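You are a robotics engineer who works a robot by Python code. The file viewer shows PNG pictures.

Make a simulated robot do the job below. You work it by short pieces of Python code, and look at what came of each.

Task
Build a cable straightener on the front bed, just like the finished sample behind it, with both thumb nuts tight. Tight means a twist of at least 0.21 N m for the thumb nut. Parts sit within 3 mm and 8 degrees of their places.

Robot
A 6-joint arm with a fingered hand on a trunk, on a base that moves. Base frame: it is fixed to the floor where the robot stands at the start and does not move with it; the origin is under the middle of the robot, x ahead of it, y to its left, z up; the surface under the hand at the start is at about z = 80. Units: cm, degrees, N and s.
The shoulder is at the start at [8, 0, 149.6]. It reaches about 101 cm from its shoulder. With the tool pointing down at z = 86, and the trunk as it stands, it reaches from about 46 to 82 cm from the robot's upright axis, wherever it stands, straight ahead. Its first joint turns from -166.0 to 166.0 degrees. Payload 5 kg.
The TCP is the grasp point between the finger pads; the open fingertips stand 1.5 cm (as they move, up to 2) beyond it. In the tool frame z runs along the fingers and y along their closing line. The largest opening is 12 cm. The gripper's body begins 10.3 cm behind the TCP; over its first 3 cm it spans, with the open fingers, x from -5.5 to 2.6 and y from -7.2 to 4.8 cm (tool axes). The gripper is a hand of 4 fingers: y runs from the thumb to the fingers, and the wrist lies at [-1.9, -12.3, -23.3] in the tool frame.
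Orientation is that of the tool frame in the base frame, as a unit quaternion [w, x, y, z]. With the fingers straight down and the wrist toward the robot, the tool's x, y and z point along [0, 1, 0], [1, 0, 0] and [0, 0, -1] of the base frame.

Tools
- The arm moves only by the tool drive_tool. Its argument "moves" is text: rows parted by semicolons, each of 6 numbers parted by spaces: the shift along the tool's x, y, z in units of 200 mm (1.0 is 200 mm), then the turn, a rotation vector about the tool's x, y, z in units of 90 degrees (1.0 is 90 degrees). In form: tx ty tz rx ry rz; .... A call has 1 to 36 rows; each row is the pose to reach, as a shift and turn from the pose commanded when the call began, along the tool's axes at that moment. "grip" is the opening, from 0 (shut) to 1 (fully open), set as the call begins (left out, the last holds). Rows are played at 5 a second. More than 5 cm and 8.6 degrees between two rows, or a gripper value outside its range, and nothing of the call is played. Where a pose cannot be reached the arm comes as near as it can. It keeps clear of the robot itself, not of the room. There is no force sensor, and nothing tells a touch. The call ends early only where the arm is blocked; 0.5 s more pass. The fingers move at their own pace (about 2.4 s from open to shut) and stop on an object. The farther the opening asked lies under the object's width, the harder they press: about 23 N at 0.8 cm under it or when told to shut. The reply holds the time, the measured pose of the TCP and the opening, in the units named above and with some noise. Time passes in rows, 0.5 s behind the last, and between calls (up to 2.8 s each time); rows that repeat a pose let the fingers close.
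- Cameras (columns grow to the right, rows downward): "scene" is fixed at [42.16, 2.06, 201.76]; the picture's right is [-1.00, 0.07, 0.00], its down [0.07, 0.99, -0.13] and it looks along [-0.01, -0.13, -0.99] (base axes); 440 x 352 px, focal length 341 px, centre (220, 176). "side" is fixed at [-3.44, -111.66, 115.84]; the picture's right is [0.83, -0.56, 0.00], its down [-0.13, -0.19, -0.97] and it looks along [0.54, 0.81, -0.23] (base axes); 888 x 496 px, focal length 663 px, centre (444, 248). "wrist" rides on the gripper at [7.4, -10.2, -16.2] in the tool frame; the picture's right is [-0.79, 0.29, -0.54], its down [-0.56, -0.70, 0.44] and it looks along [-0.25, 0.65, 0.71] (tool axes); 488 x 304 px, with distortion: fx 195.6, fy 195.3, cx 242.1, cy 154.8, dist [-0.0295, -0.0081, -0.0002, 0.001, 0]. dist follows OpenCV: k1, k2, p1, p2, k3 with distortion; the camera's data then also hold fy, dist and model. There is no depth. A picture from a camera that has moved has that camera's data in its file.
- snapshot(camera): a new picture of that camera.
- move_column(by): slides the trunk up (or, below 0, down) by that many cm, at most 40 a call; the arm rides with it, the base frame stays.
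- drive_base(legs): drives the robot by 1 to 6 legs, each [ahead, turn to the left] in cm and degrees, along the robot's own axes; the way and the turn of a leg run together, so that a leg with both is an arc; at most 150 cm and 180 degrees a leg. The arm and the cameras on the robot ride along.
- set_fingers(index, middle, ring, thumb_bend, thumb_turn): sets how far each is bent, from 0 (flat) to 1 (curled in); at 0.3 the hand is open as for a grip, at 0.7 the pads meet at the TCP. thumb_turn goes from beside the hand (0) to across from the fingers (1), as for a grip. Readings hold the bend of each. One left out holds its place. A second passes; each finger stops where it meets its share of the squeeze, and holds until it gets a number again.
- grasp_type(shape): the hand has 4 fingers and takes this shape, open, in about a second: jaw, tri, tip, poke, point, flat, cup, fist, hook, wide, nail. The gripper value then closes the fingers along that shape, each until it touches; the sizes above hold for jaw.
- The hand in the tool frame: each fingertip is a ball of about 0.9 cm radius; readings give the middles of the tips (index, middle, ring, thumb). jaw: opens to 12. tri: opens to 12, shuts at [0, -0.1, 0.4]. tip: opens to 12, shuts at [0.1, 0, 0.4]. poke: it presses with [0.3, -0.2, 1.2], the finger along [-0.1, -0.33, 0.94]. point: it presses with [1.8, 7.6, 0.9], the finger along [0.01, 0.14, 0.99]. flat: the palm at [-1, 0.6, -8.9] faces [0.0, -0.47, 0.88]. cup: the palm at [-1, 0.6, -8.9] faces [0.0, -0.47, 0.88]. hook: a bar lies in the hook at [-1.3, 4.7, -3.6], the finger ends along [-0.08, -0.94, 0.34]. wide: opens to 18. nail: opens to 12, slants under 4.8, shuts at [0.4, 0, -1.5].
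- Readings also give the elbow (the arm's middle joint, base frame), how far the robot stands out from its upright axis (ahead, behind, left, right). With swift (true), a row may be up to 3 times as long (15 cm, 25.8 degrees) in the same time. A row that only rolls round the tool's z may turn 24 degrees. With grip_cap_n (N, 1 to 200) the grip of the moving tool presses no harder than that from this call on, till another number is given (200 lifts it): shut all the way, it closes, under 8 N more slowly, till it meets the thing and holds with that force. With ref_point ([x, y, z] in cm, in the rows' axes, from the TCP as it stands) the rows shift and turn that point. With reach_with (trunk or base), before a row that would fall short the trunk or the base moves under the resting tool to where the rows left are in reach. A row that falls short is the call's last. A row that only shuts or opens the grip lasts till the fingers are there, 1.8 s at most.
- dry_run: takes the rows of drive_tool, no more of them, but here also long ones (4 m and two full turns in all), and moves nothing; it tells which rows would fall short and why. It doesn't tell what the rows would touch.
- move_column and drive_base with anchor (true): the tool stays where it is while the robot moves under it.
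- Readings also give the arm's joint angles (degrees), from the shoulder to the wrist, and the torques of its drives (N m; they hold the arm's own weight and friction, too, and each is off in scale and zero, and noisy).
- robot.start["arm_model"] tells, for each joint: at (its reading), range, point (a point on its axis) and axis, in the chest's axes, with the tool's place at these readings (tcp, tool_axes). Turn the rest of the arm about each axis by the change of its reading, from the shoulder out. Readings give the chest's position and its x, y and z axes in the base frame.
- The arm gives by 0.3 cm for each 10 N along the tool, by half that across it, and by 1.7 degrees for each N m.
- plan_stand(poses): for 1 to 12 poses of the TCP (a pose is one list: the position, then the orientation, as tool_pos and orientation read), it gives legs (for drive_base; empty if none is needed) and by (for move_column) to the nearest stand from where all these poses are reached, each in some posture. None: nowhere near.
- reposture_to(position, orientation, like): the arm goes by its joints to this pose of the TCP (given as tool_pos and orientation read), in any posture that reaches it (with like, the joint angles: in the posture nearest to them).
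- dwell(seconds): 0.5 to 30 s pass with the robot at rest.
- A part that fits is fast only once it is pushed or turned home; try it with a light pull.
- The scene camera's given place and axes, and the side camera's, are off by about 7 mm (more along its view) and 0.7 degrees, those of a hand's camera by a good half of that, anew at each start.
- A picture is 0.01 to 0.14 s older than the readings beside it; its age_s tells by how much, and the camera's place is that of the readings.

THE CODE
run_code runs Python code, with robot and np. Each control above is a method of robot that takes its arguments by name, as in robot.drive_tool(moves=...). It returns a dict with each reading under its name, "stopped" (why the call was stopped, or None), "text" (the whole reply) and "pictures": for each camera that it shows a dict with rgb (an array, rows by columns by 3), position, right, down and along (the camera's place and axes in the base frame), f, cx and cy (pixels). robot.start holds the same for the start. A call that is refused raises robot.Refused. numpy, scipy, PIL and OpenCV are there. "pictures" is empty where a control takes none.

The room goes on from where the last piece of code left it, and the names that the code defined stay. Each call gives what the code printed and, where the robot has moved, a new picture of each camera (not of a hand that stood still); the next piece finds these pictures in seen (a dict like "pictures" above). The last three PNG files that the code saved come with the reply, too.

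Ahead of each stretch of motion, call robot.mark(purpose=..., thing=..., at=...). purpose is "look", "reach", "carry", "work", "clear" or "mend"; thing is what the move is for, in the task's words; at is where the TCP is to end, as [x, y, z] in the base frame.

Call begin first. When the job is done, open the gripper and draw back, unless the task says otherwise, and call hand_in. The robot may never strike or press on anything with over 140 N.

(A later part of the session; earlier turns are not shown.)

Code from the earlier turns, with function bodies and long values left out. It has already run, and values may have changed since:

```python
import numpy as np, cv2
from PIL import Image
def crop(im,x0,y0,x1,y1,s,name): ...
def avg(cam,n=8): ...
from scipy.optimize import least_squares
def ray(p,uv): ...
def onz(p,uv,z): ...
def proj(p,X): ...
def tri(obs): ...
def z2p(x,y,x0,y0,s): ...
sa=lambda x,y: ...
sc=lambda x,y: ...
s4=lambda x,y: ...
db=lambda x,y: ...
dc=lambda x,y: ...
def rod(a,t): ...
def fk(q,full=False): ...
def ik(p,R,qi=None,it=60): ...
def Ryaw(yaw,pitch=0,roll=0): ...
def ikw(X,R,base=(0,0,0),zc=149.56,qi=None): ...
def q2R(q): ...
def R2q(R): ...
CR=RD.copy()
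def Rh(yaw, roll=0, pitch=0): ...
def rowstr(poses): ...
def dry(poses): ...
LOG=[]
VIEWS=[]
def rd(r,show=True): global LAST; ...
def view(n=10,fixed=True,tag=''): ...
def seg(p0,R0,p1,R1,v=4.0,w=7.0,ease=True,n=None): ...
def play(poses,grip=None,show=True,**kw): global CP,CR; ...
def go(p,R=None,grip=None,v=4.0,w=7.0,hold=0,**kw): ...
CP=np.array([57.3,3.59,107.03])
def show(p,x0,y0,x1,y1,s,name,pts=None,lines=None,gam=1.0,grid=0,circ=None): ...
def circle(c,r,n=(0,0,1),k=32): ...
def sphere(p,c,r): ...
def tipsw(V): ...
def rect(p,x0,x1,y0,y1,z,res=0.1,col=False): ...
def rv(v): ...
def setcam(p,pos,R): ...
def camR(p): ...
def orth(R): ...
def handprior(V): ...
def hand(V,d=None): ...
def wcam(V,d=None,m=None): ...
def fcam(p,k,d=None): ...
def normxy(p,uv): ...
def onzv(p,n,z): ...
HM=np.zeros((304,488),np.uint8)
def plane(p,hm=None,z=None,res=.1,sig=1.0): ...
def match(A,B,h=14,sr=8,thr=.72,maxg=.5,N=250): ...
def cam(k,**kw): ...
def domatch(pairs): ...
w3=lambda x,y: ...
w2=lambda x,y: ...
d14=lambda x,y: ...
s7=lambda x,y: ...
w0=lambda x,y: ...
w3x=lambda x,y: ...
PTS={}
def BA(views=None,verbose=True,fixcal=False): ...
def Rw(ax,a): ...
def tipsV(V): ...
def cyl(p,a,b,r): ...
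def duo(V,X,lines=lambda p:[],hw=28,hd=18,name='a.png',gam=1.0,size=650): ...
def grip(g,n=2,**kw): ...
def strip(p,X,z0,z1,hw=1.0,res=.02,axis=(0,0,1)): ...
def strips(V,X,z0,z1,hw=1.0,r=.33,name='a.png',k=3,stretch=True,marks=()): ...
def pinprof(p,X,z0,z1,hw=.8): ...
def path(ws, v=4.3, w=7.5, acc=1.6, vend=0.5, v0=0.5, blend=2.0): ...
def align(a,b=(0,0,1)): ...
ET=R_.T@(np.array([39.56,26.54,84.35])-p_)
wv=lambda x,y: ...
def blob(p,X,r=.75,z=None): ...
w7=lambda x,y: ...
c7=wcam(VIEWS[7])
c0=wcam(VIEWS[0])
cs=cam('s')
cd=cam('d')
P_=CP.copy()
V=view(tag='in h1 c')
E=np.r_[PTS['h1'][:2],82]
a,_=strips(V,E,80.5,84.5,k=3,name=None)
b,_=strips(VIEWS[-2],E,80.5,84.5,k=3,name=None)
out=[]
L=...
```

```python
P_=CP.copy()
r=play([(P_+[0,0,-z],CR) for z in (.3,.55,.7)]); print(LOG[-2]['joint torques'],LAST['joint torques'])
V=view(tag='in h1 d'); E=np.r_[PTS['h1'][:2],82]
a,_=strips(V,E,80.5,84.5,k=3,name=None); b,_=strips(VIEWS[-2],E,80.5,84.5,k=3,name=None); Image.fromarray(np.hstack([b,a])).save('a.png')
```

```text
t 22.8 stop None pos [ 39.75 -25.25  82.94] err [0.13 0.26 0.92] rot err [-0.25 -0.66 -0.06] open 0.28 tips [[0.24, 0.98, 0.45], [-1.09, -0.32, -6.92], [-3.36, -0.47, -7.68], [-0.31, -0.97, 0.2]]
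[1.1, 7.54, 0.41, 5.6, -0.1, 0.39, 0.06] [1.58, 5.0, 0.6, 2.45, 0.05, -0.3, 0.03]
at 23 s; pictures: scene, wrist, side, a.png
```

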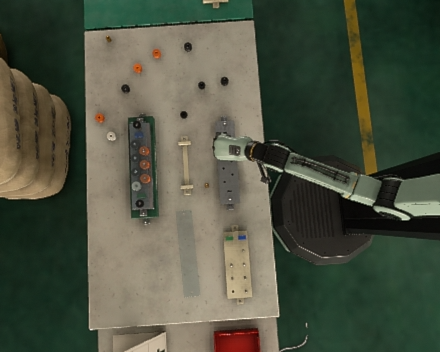

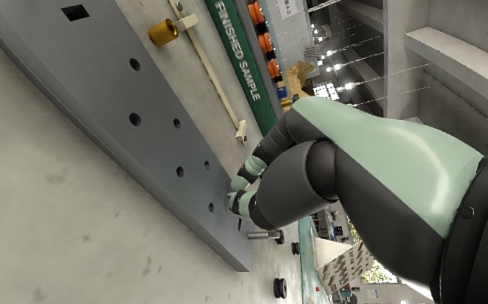

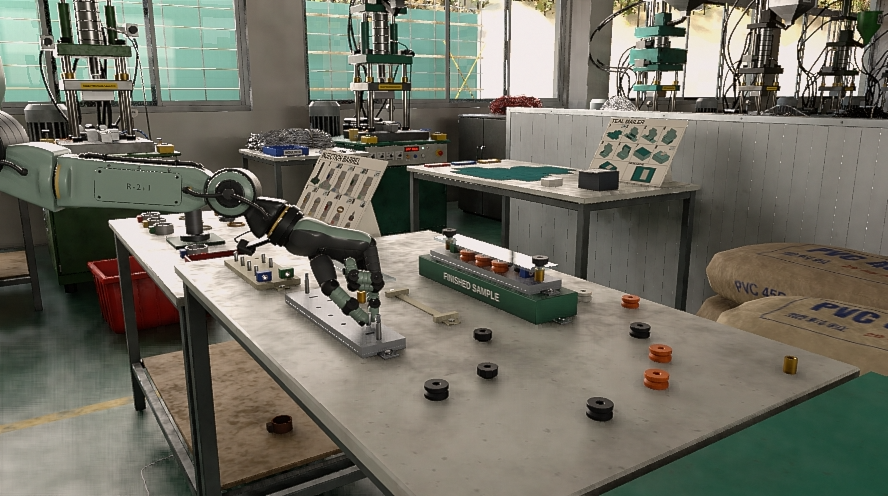

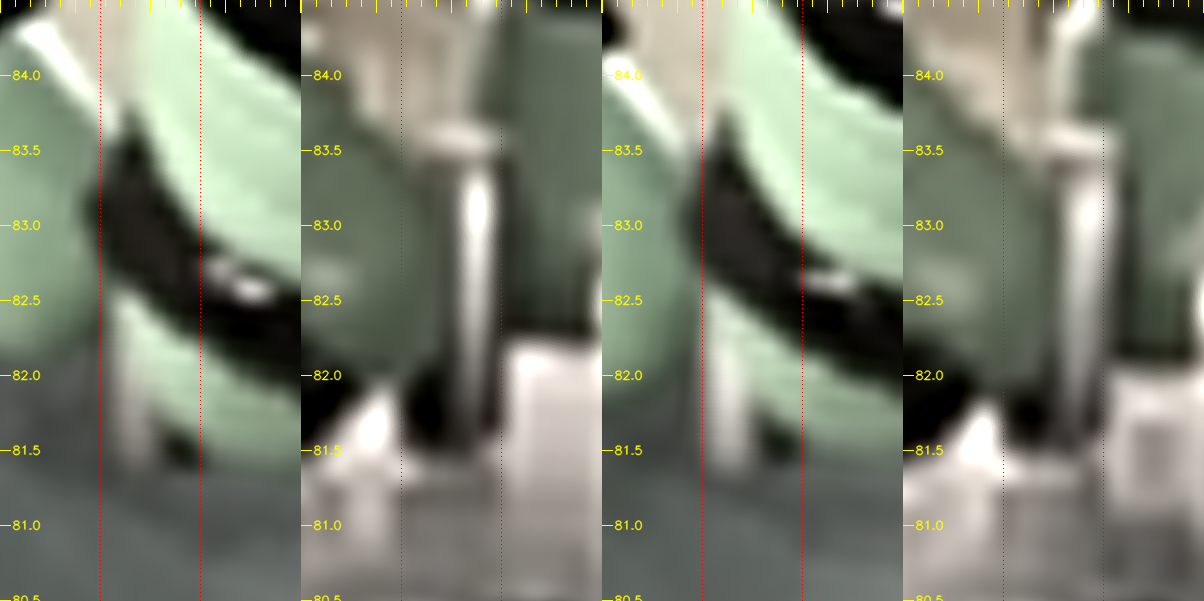

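```python
robot.mark(purpose='clear',thing='axle pin',at=(CP+[0,0,7]).round(1).tolist())
play([(CP+[0,-.03,z],CR) for z in (.55,1.0)],show=False)
r=play([(CP+[0,0,.15],CR)]*2,0.15,grip_cap_n=12)
RPIN=Rw('y',-8)@Rh(0,30); GT=np.array([0.15,-0.05,0.38])
def to_rack(k,z=82.62):
    g=np.r_[PTS[k][:2]+[-.02,0],z]-RPIN@GT
    robot.mark(purpose='reach',thing='axle pin in the rack',at=g.round(1).tolist())
    ps=path([([CP[0],CP[1],88.3],RPIN),([g[0],g[1],88.3],RPIN),(g,RPIN)],blend=2.8); print(len(ps))
    play(ps); V=view(tag='at '+k); T=tipsV(V); X=np.r_[PTS[k][:2],82.6]
    duo(V,X,lambda p:[sphere(p,T[0],.8),sphere(p,T[3],.9)]+cyl(p,np.r_[X[:2],81.2],np.r_[X[:2],83.1],.35))
    return V
print({k:PTS[k] for k in PTS if k[0]=='p'})
V=to_rack('pG')
show(fcam(V['d'],'d'),290,270,410,360,9,'b.png',lines=cyl(cd,PTS['h1'],PTS['h1']+[0,0,1.9],.35));
```

```text
t 24.2 stop None pos [ 39.6  -25.59  83.25] err [-0.02 -0.05  0.08] rot err [ 0.18 -0.06 -0.02] open 0.59 tips [[0.21, 1.21, 0.55], [-1.09, -0.32, -6.92], [-3.36, -0.47, -7.68], [-0.32, -1.18, 0.14]]
{'pG': array([35.34, 26.51, 83.02]), 'pF': array([39.78, 26.47, 82.98]), 'pE': array([35.34, 21.95, 83.02]), 'pD': array([39.76, 21.96, 82.97]), 'pC': array([35.32, 17.58, 83.09]), 'pB': array([39.73, 17.54, 83.02]), 'pA': array([35.33, 13.02, 83.02])}
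19
t 28.4 stop None pos [35.39 26.57 83.03] err [ 0.08 -0.    0.  ] rot err [-0.23 -0.11 -0.19] open 2.02 tips [[0.13, 1.82, 0.51], [-1.16, -0.36, -5.56], [-3.29, -0.82, -6.6], [-0.03, -1.92, 0.25]]
at 28 s; pictures: scene, wrist, side, a.png, b.png
```

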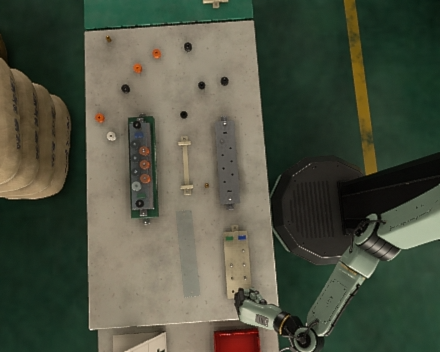

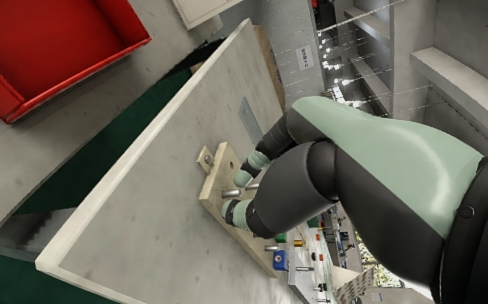

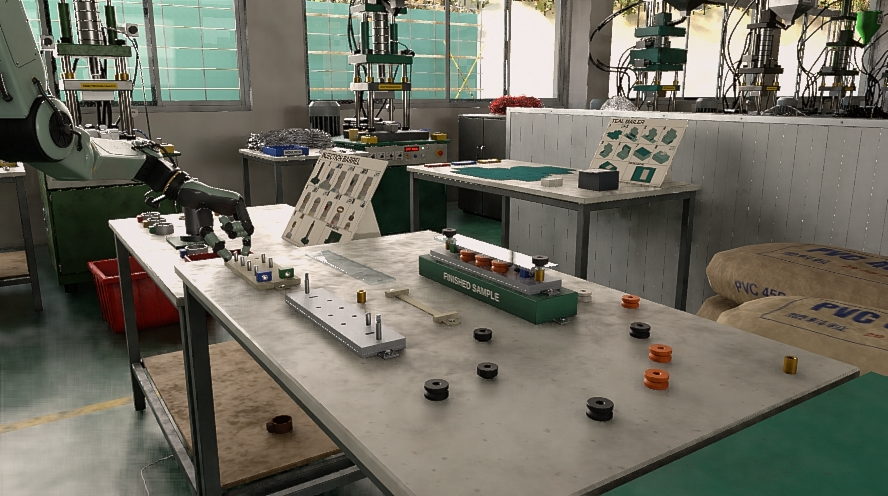

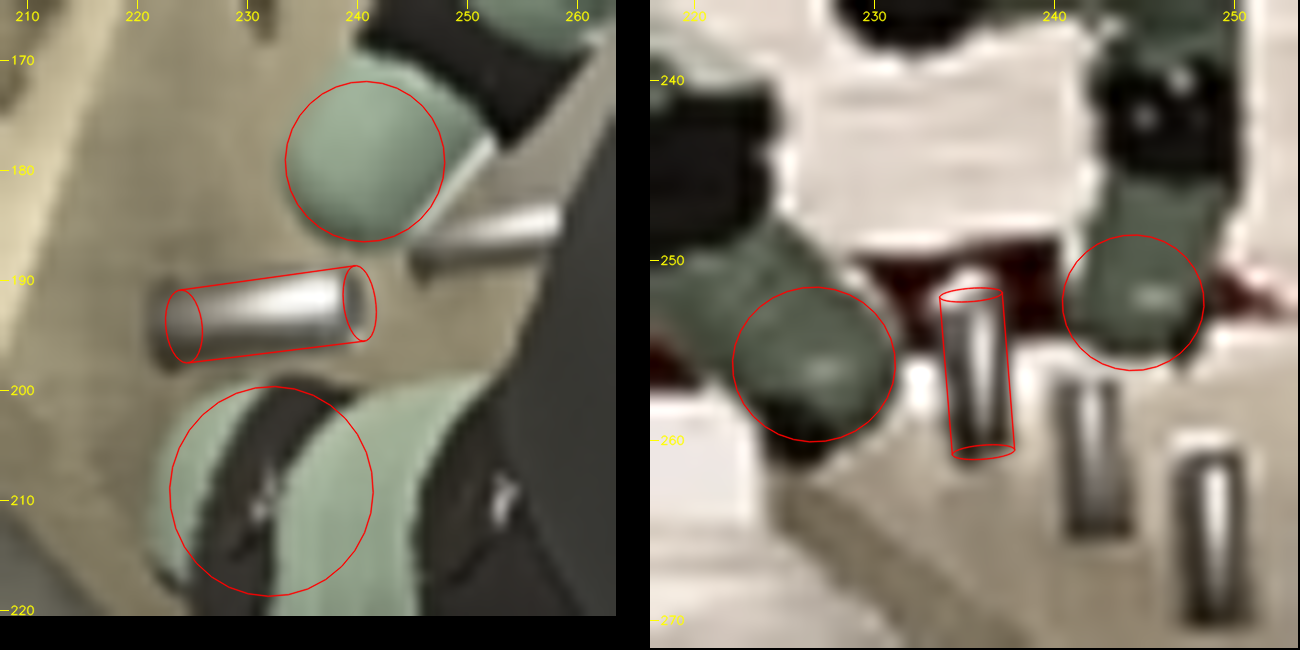

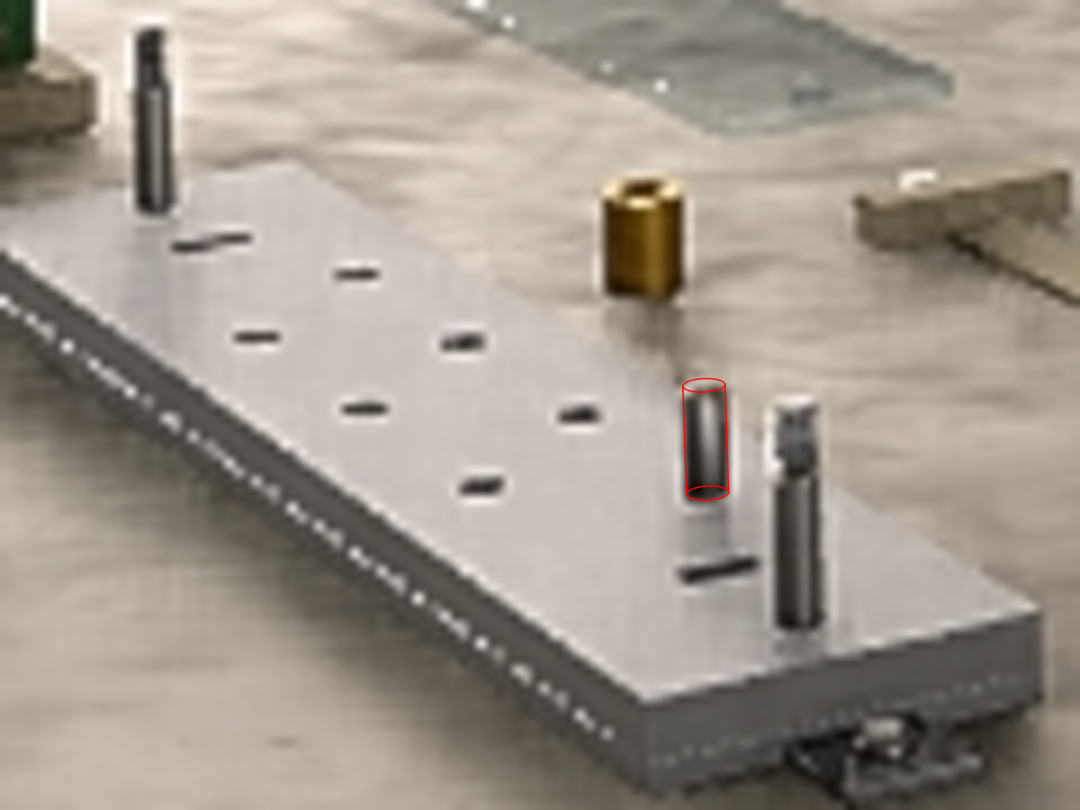

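```python
DONE=['h1']
def refine(V,keys):
    ob=[]
    for k in keys:
        p=wcam(V); u=proj(p,PTS[k])
        if not(8<u[0]<480 and 8<u[1]<296) or HM[int(u[1]),int(u[0])]: continue
        b,wx,wy=blob(p,PTS[k],.7)
        if abs(wx-.81)<.09 and abs(wy-.81)<.09: ob.append((k,proj(p,b)))
    def f(d):
        p=wcam(V,d); return np.r_[d/([.07]*3+[.12]*3),np.concatenate([(proj(p,PTS[k])-u)/.25 for k,u in ob]) if ob else []]
    s=least_squares(f,np.zeros(6)); V['dh']=s.x; print('refined on',[k for k,u in ob],s.x,'hand-cmd',hand(V)[0]-V['CP'])
def carry_pin(h,up=.65):
    global ET
    grip(0,1,grip_cap_n=12)
    ET=GT+CR.T@[0,0,-2.22]
    t=PTS[h]+[-.07,0.02,up-.04]-RPIN@ET
    robot.mark(purpose='carry',thing='axle pin to its hole in the bed',at=(t-[0,0,up+.8]).round(1).tolist())
    zc=89.3
    ps=[(CP+[0,0,z],CR) for z in (.3,.9)]
    c0=CP.copy(); globals()['CP']=ps[-1][0]; pp=path([([c0[0],c0[1],zc],RPIN),([t[0],t[1],zc],RPIN),(t,RPIN)],blend=2.8,v0=1.0); globals()['CP']=c0
    play(ps+pp); return look_pin(h)
def look_pin(h):
    V=view(tag='above '+h); refine(V,[k for k in ['h%d'%i for i in range(1,8)] if k not in DONE and k!=h])
    im,ns=strips(V,PTS[h],81,85.3,k=4,r=.35); print(ns); V['ns']=ns
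    z=(CP+CR@ET)[2]
    for dz in (.25,.6,.9): print(round(z+dz,2),np.array(pinprof(wcam(V),PTS[h],z+dz-.12,z+dz+.12,.6)[:2]),np.array(pinprof(fcam(V['d'],'d'),PTS[h],z+dz-.12,z+dz+.12,.6)[:2]))
    return V
V=carry_pin('h2')
```

```text
t 30.1 stop None pos [35.39 26.55 83.05] err [ 0.08 -0.02  0.02] rot err [-0.    0.01 -0.04] open 0.74 tips [[0.33, 1.02, 0.46], [-1.28, -0.4, -6.25], [-3.32, -0.82, -7.21], [0.04, -1.05, 0.19]]
t 34.6 stop None pos [ 36.88 -23.35  85.05] err [ 0.1  -0.17  0.19] rot err [-0.    0.01 -0.04] open 0.65 tips [[0.33, 1.02, 0.46], [-1.19, -0.23, -6.88], [-3.25, -0.5, -7.85], [0.14, -1.05, 0.27]]
refined on ['h4', 'h5', 'h6', 'h7'] [-0.01 -0.    0.06  0.01  0.    0.03] hand-cmd [ 0.03 -0.07  0.1 ]
[array([-0.77, -0.64,  0.  ]), array([ 0.91, -0.41,  0.  ])]
82.49 [0.12 0.31] [0.04 0.71]
82.84 [0.1  0.39] [-0.    0.73]
83.14 [0.13 0.42] [-0.    0.77]
at 35 s; pictures: scene, wrist, side, a.png
```

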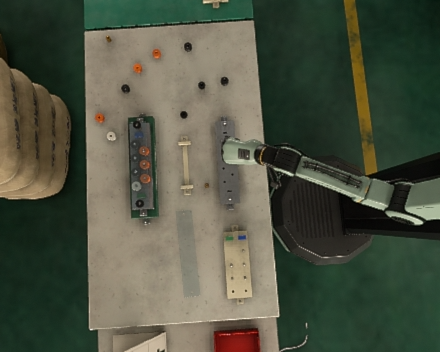

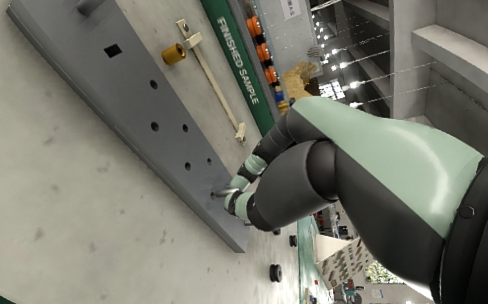

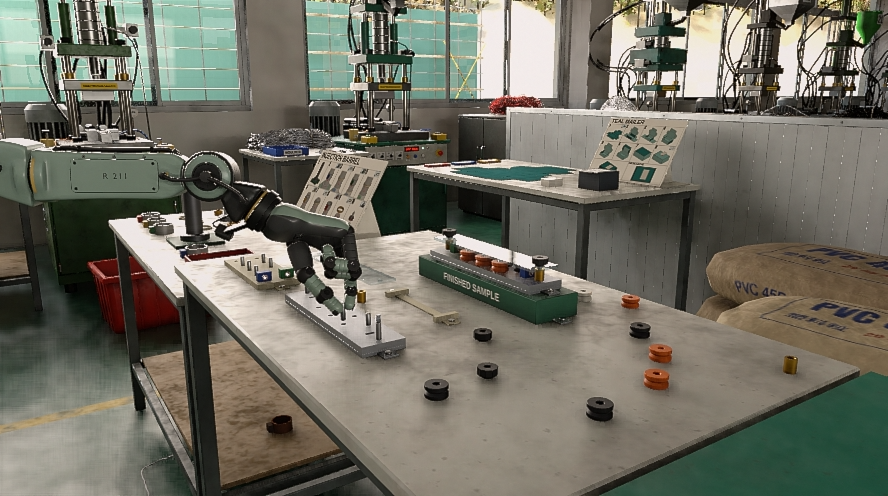

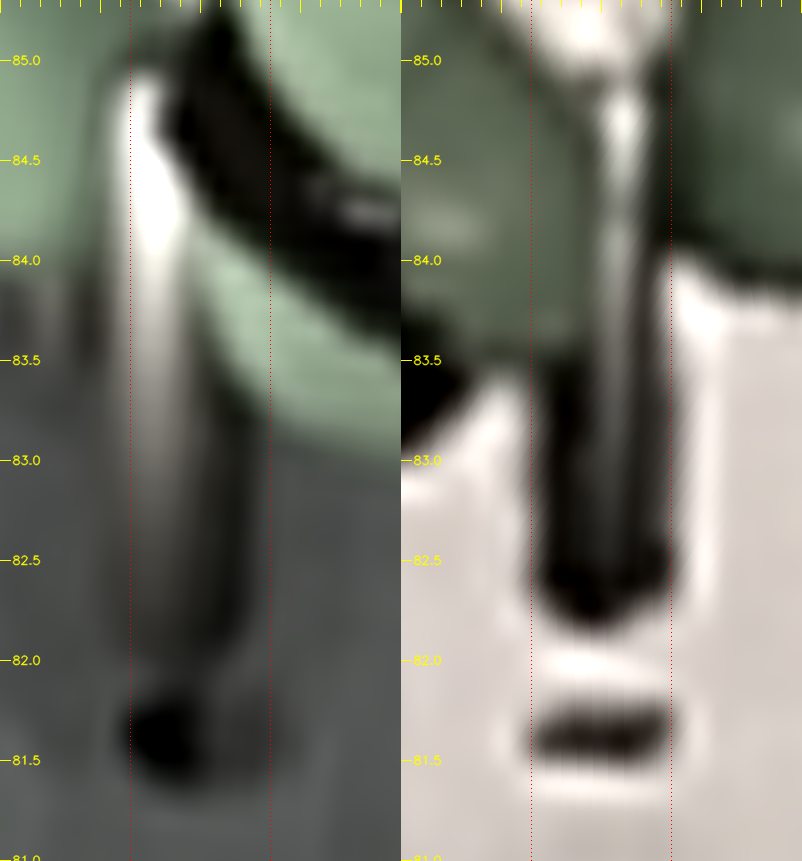

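```python
def insert_pin(V,h,ow,od,zend,over=.22):
    n=np.array(V['ns'])[:,:2]; d=-np.linalg.solve(n,[ow,od]); D=zend-80.82+over; print('corr',d,'down',D)
    P_=CP+np.r_[d,0]; t0=LAST['joint torques']
    zs=[.12,.35]+list(np.linspace(.35,D,5)[1:])
    play([(P_+[0,0,-z],CR) for z in zs]); print('force ~',(t0[3]-LAST['joint torques'][3])/.43)
    V=view(tag='in '+h); strips(V,PTS[h],81,85.3,k=3,r=.35); return V
V=insert_pin(V,'h2',-.12,.02,82.28)
```

```text
corr [-0.07 -0.1 ] down 1.680000000000008
t 36.3 stop None pos [ 36.8  -23.32  83.34] err [ 0.09 -0.03  0.16] rot err [-0.08 -0.07 -0.03] open 0.42 tips [[0.23, 0.95, 0.48], [-1.14, -0.33, -7.02], [-3.25, -0.5, -7.85], [0.03, -1.12, 0.25]]
force ~ 3.279069767441861
at 36 s; pictures: scene, wrist, side, a.png
```

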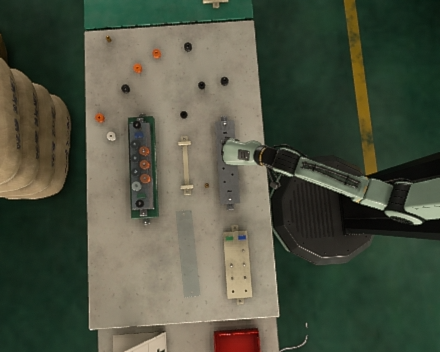

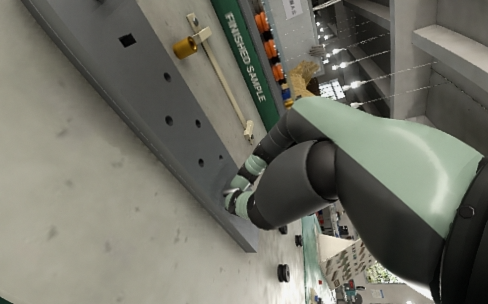

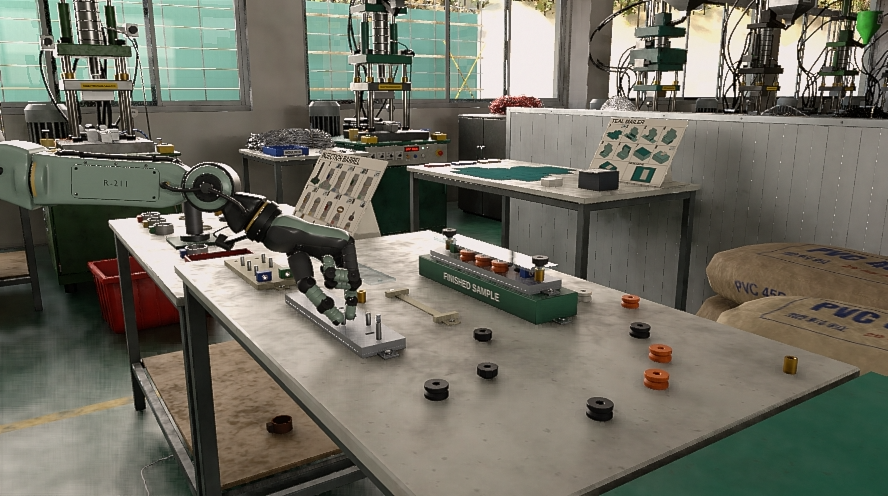

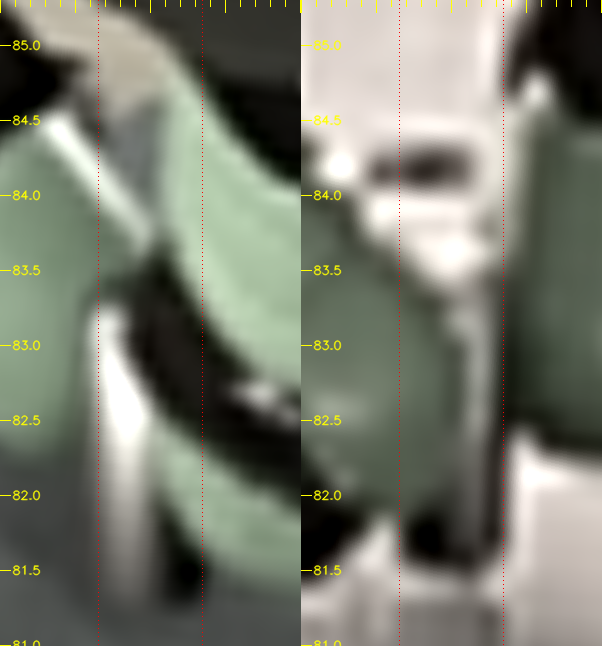

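```python
for k in ['pA','pB','pC','pD','pE']: PTS[k]=PTS[k]+[0,.07,0]
def release(thing,g=.15):
    robot.mark(purpose='clear',thing=thing,at=(CP+[0,0,5]).round(1).tolist()); grip(g,1)
DONE.append('h2'); release('axle pin'); V=to_rack('pD')
show(fcam(V['d'],'d'),290,270,410,360,9,'b.png',lines=sum([cyl(cd,PTS[h],PTS[h]+[0,0,1.9],.35) for h in DONE],[]));
```

```text
t 37.8 stop None pos [ 36.85 -23.34  83.19] err [ 0.14 -0.05  0.01] rot err [-0.    0.01 -0.04] open 2.15 tips [[0.1, 1.74, 0.59], [-1.07, -0.47, -5.95], [-3.4, -0.8, -6.58], [0.0, -2.22, 0.4]]
17
t 41.6 stop None pos [39.78 22.02 83.1 ] err [ 0.04 -0.07  0.07] rot err [-0.16 -0.14 -0.01] open 1.93 tips [[0.1, 1.74, 0.59], [-1.13, -0.45, -5.48], [-3.4, -0.8, -6.58], [-0.05, -2.03, 0.37]]
at 42 s; pictures: scene, wrist, side, a.png, b.png
```

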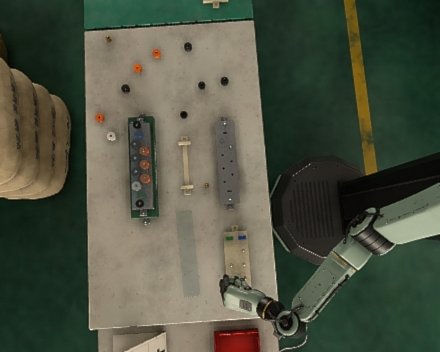

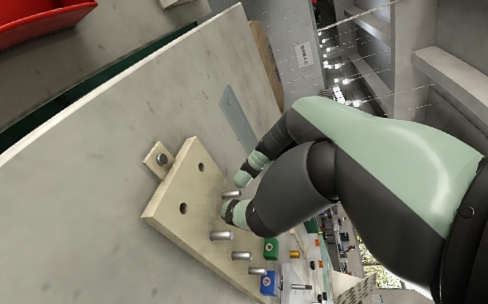

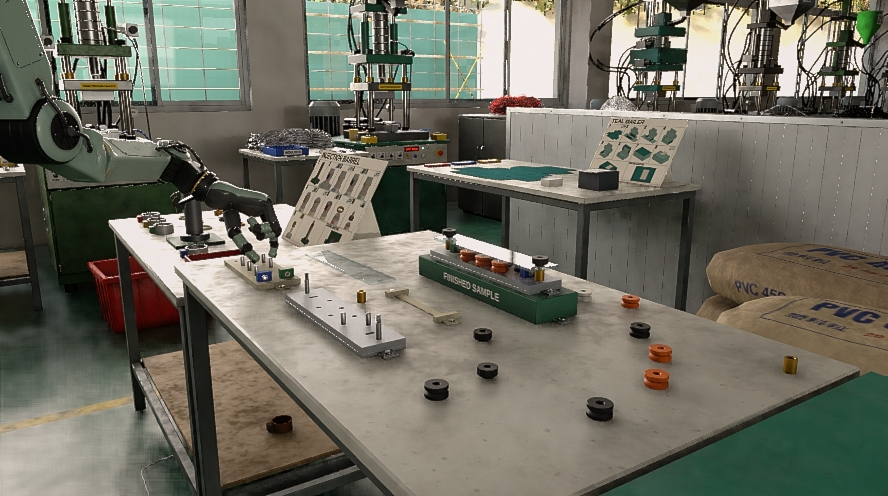

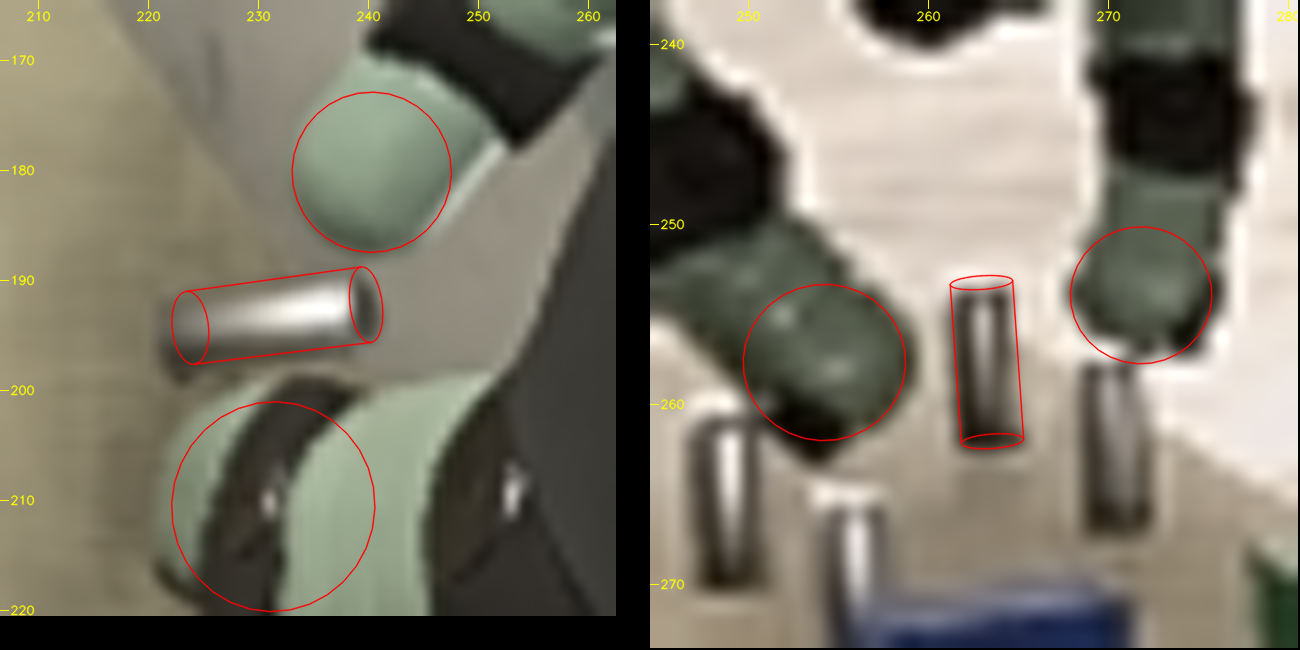

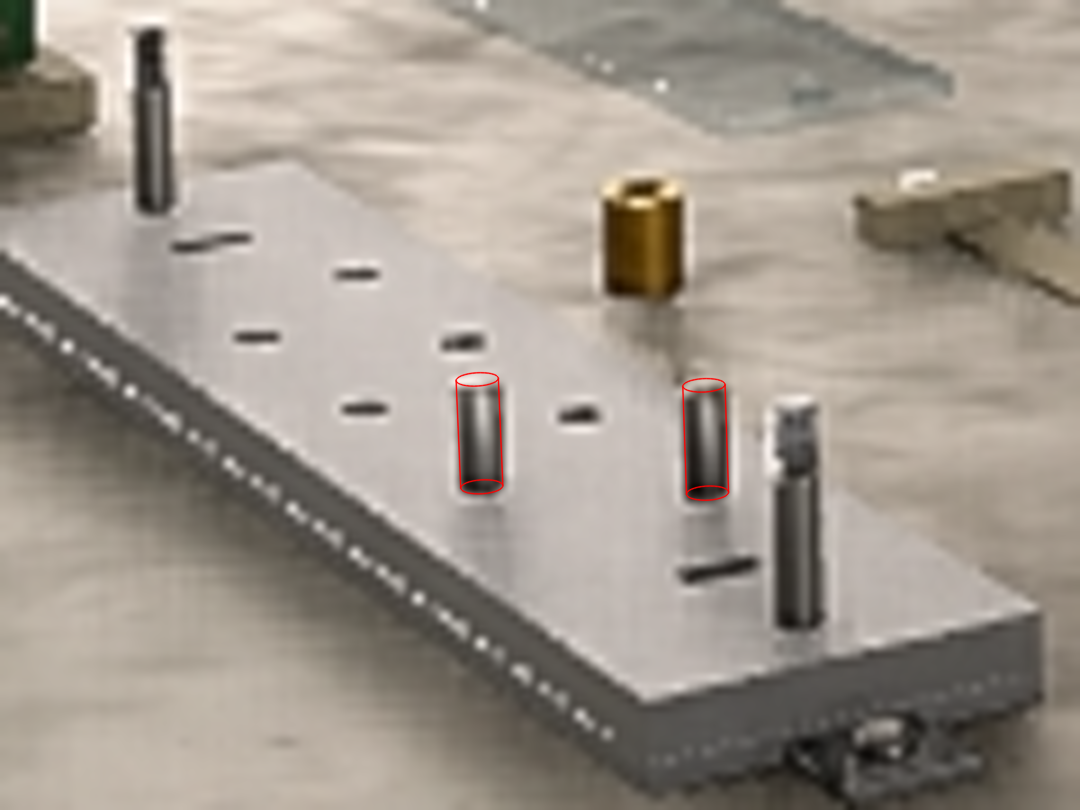

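```python
V=carry_pin('h3')
```

```text
t 43.1 stop None pos [39.75 21.98 83.11] err [ 0.01 -0.11  0.08] rot err [-0.    0.01 -0.04] open 0.53 tips [[0.2, 0.95, 0.43], [-1.11, -0.38, -6.16], [-3.32, -0.74, -7.11], [-0.06, -1.1, 0.33]]
t 47.2 stop None pos [ 39.73 -20.84  84.93] err [-0.04 -0.04  0.07] rot err [-0.    0.01 -0.04] open 0.52 tips [[0.2, 0.95, 0.43], [-1.11, -0.16, -6.91], [-3.29, -0.53, -7.77], [-0.02, -0.96, 0.27]]
refined on ['h4', 'h5', 'h6', 'h7'] [ 0.01 -0.01  0.04 -0.   -0.    0.  ] hand-cmd [ 0.02 -0.05  0.05]
[array([-0.77, -0.64,  0.  ]), array([ 0.9 , -0.43,  0.  ])]
82.49 [0.12 0.31] [-0.    0.71]
82.84 [0.09 0.38] [0.02 0.74]
83.14 [0.09 0.34] [-0.15  0.34]
at 47 s; pictures: scene, wrist, side, a.png
```

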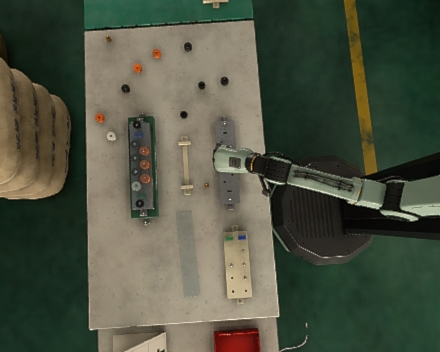

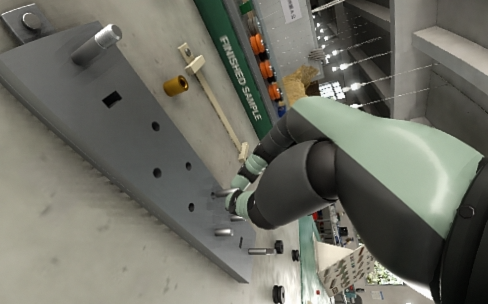

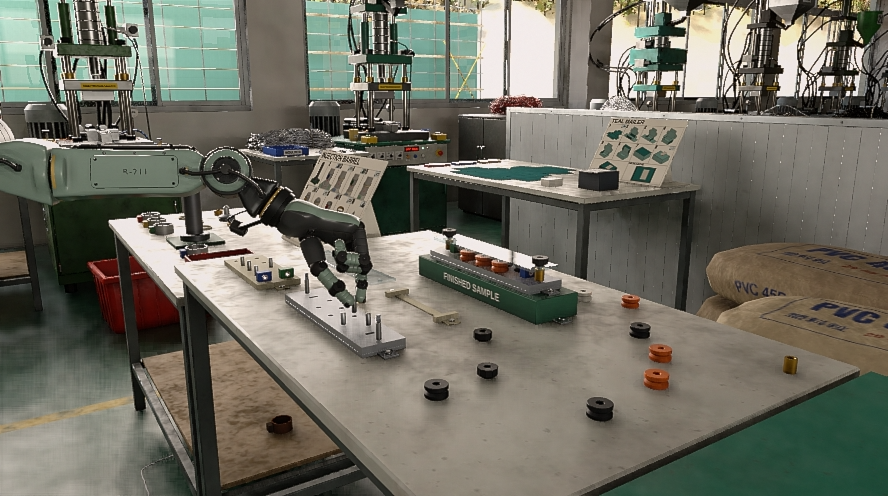

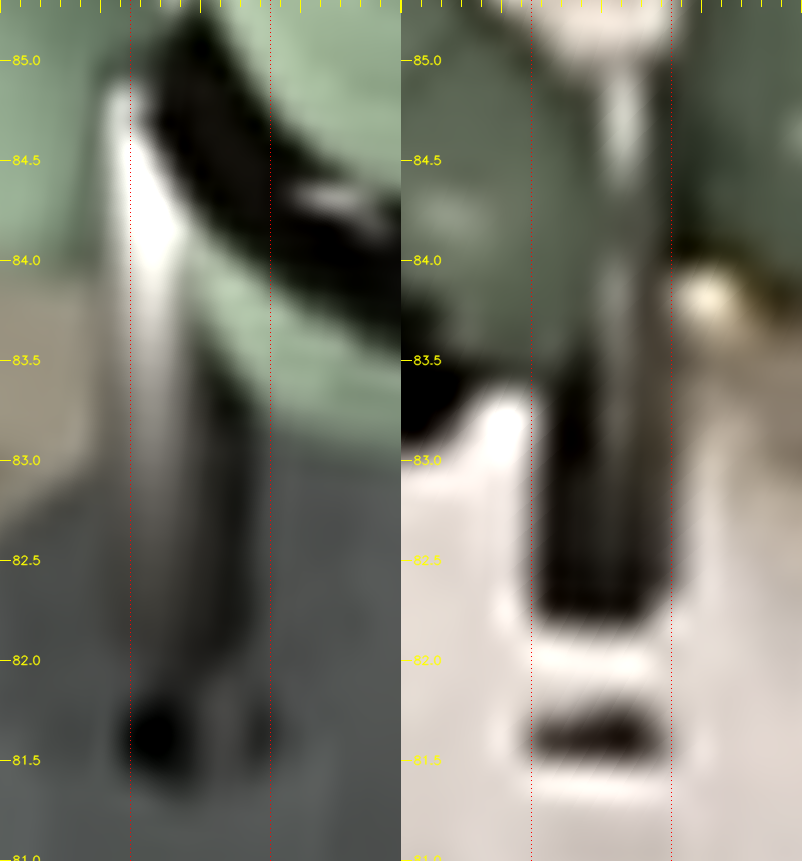

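```python
V=insert_pin(V,'h3',-.11,.03,82.28)
def carry_pin(h,up=.65):
    global ET
    grip(0,1,grip_cap_n=12)
    ET=GT+CR.T@[0,0,-2.22]
    t=PTS[h]+[-.14,-0.07,up-.04]-RPIN@ET
    robot.mark(purpose='carry',thing='axle pin to its hole in the bed',at=(t-[0,0,up+.8]).round(1).tolist())
    zc=89.3
    ps=[(CP+[0,0,z],CR) for z in (.3,.9)]
    c0=CP.copy(); globals()['CP']=ps[-1][0]; pp=path([([c0[0],c0[1],zc],RPIN),([t[0],t[1],zc],RPIN),(t,RPIN)],blend=2.8,v0=1.0); globals()['CP']=c0
    play(ps+pp); return look_pin(h)
```

```text
corr [-0.07 -0.08] down 1.680000000000008
t 48.7 stop None pos [ 39.73 -21.09  83.26] err [ 0.03 -0.21  0.08] rot err [-0.08 -0.07 -0.03] open 0.5 tips [[0.15, 1.14, 0.46], [-1.11, -0.16, -6.91], [-3.29, -0.53, -7.77], [0.1, -0.99, 0.25]]
force ~ 3.604651162790699
at 49 s; pictures: scene, wrist, side, a.png
```

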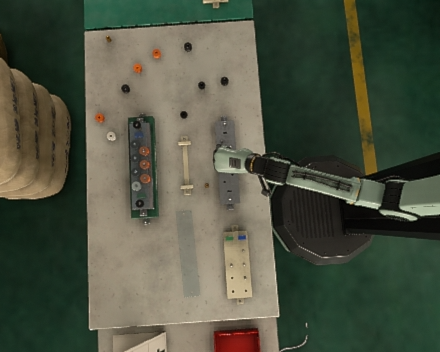

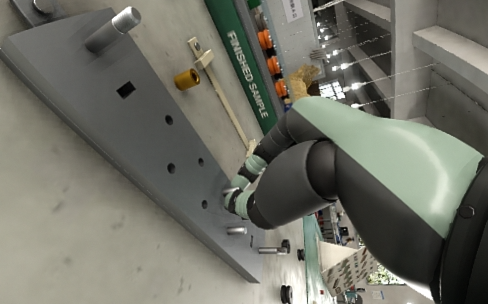

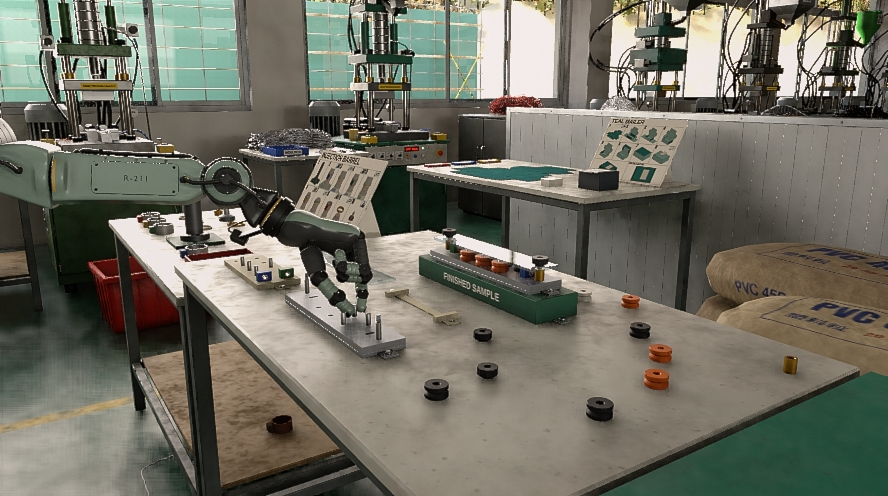

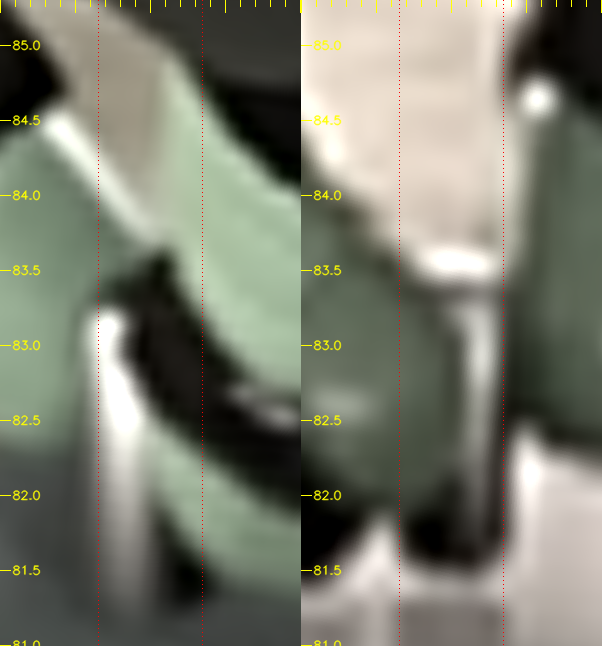

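```python
DONE.append('h3'); release('axle pin'); V=to_rack('pE'); V=carry_pin('h4')
```

```text
t 50.2 stop None pos [ 39.93 -20.89  83.45] err [ 0.23 -0.01  0.27] rot err [-0.08 -0.07 -0.03] open 1.93 tips [[0.21, 1.82, 0.53], [-1.11, -0.51, -5.73], [-3.3, -0.8, -6.56], [-0.13, -2.12, 0.33]]
17
t 54.1 stop None pos [35.42 21.92 83.03] err [ 0.1  -0.16  0.  ] rot err [-0.08 -0.07 -0.03] open 1.77 tips [[0.21, 1.82, 0.53], [-1.16, -0.51, -5.63], [-3.3, -0.8, -6.56], [0.02, -1.86, 0.4]]
t 55.6 stop None pos [35.41 21.89 83.02] err [ 0.09 -0.19 -0.01] rot err [-0.    0.01 -0.04] open 0.29 tips [[0.29, 0.87, 0.45], [-1.17, -0.37, -6.29], [-3.23, -0.83, -7.13], [0.01, -1.14, 0.32]]
t 59.5 stop None pos [ 36.87 -18.56  84.92] err [ 0.14 -0.08  0.04] rot err [-0.    0.01 -0.04] open 0.01 tips [[0.42, 0.24, 0.38], [-1.24, -0.28, -7.0], [-3.26, -0.53, -7.81], [-0.15, -0.57, 0.2]]
refined on ['h6', 'h7'] [ 0.05  0.01  0.07  0.02 -0.01 -0.  ] hand-cmd [ 0.08 -0.02  0.09]
[array([-0.77, -0.64,  0.  ]), array([ 0.92, -0.39,  0.  ])]
82.5 [0.06 0.2 ] [-0.06  0.26]
82.85 [-0.17  0.48] [0.12 0.3 ]
83.15 [-0.16  0.49] [-0.01  0.59]
at 60 s; pictures: scene, wrist, side, a.png
```

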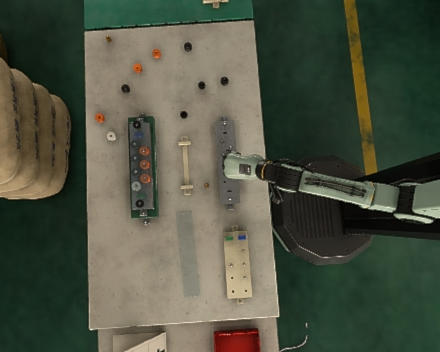

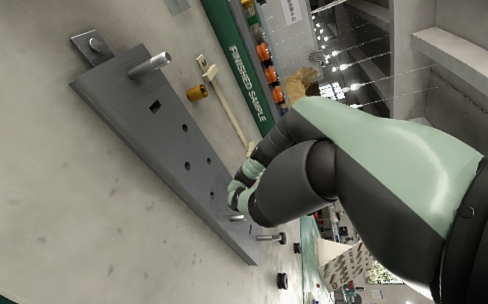

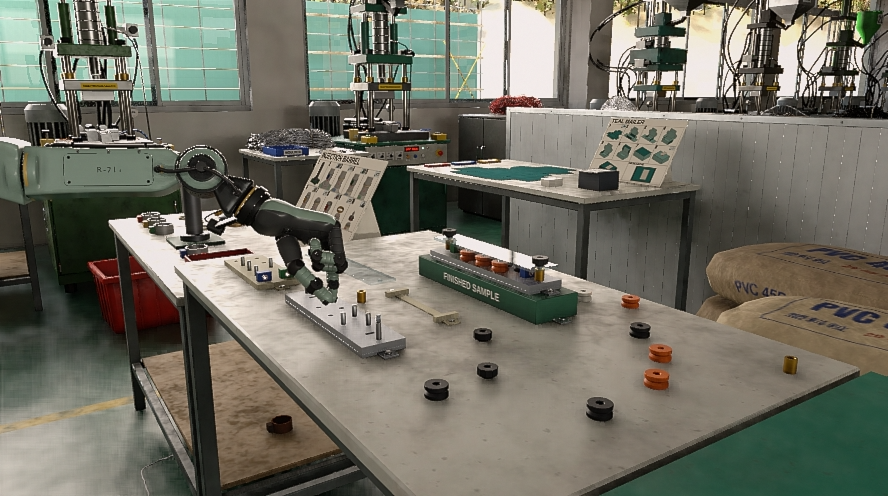

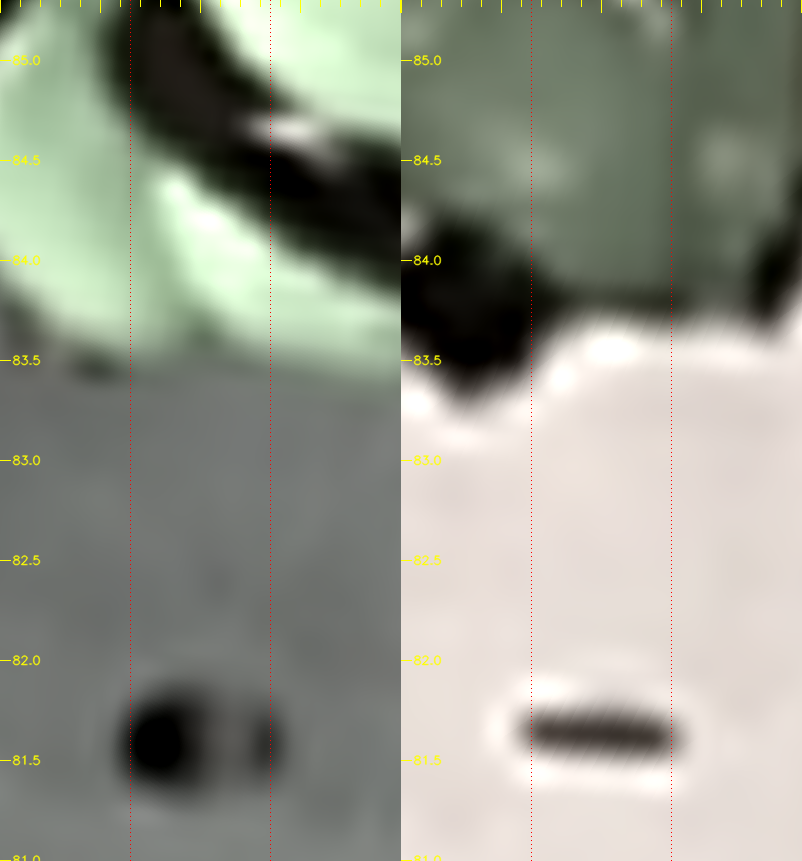

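```python
Vp=VIEWS[-2]
Image.fromarray(np.hstack([show(fcam(V['d'],'d'),215,240,315,300,7,None),show(fcam(Vp['d'],'d'),215,240,315,300,7,None)])).save('a.png')
Image.fromarray(np.hstack([show(fcam(V['s'],'s'),190,200,290,335,6,None),show(cam('s'),190,200,290,335,6,None)])).save('b.png')
T=tipsV(Vp); X=np.r_[PTS['pE'][:2],82.6]
duo(Vp,X,lambda p:[sphere(p,T[0],.8),sphere(p,T[3],.9)]+cyl(p,np.r_[X[:2],81.2],np.r_[X[:2],83.1],.35),name='c.png');
```

```text
at 60 s; pictures: a.png, b.png, c.png
```

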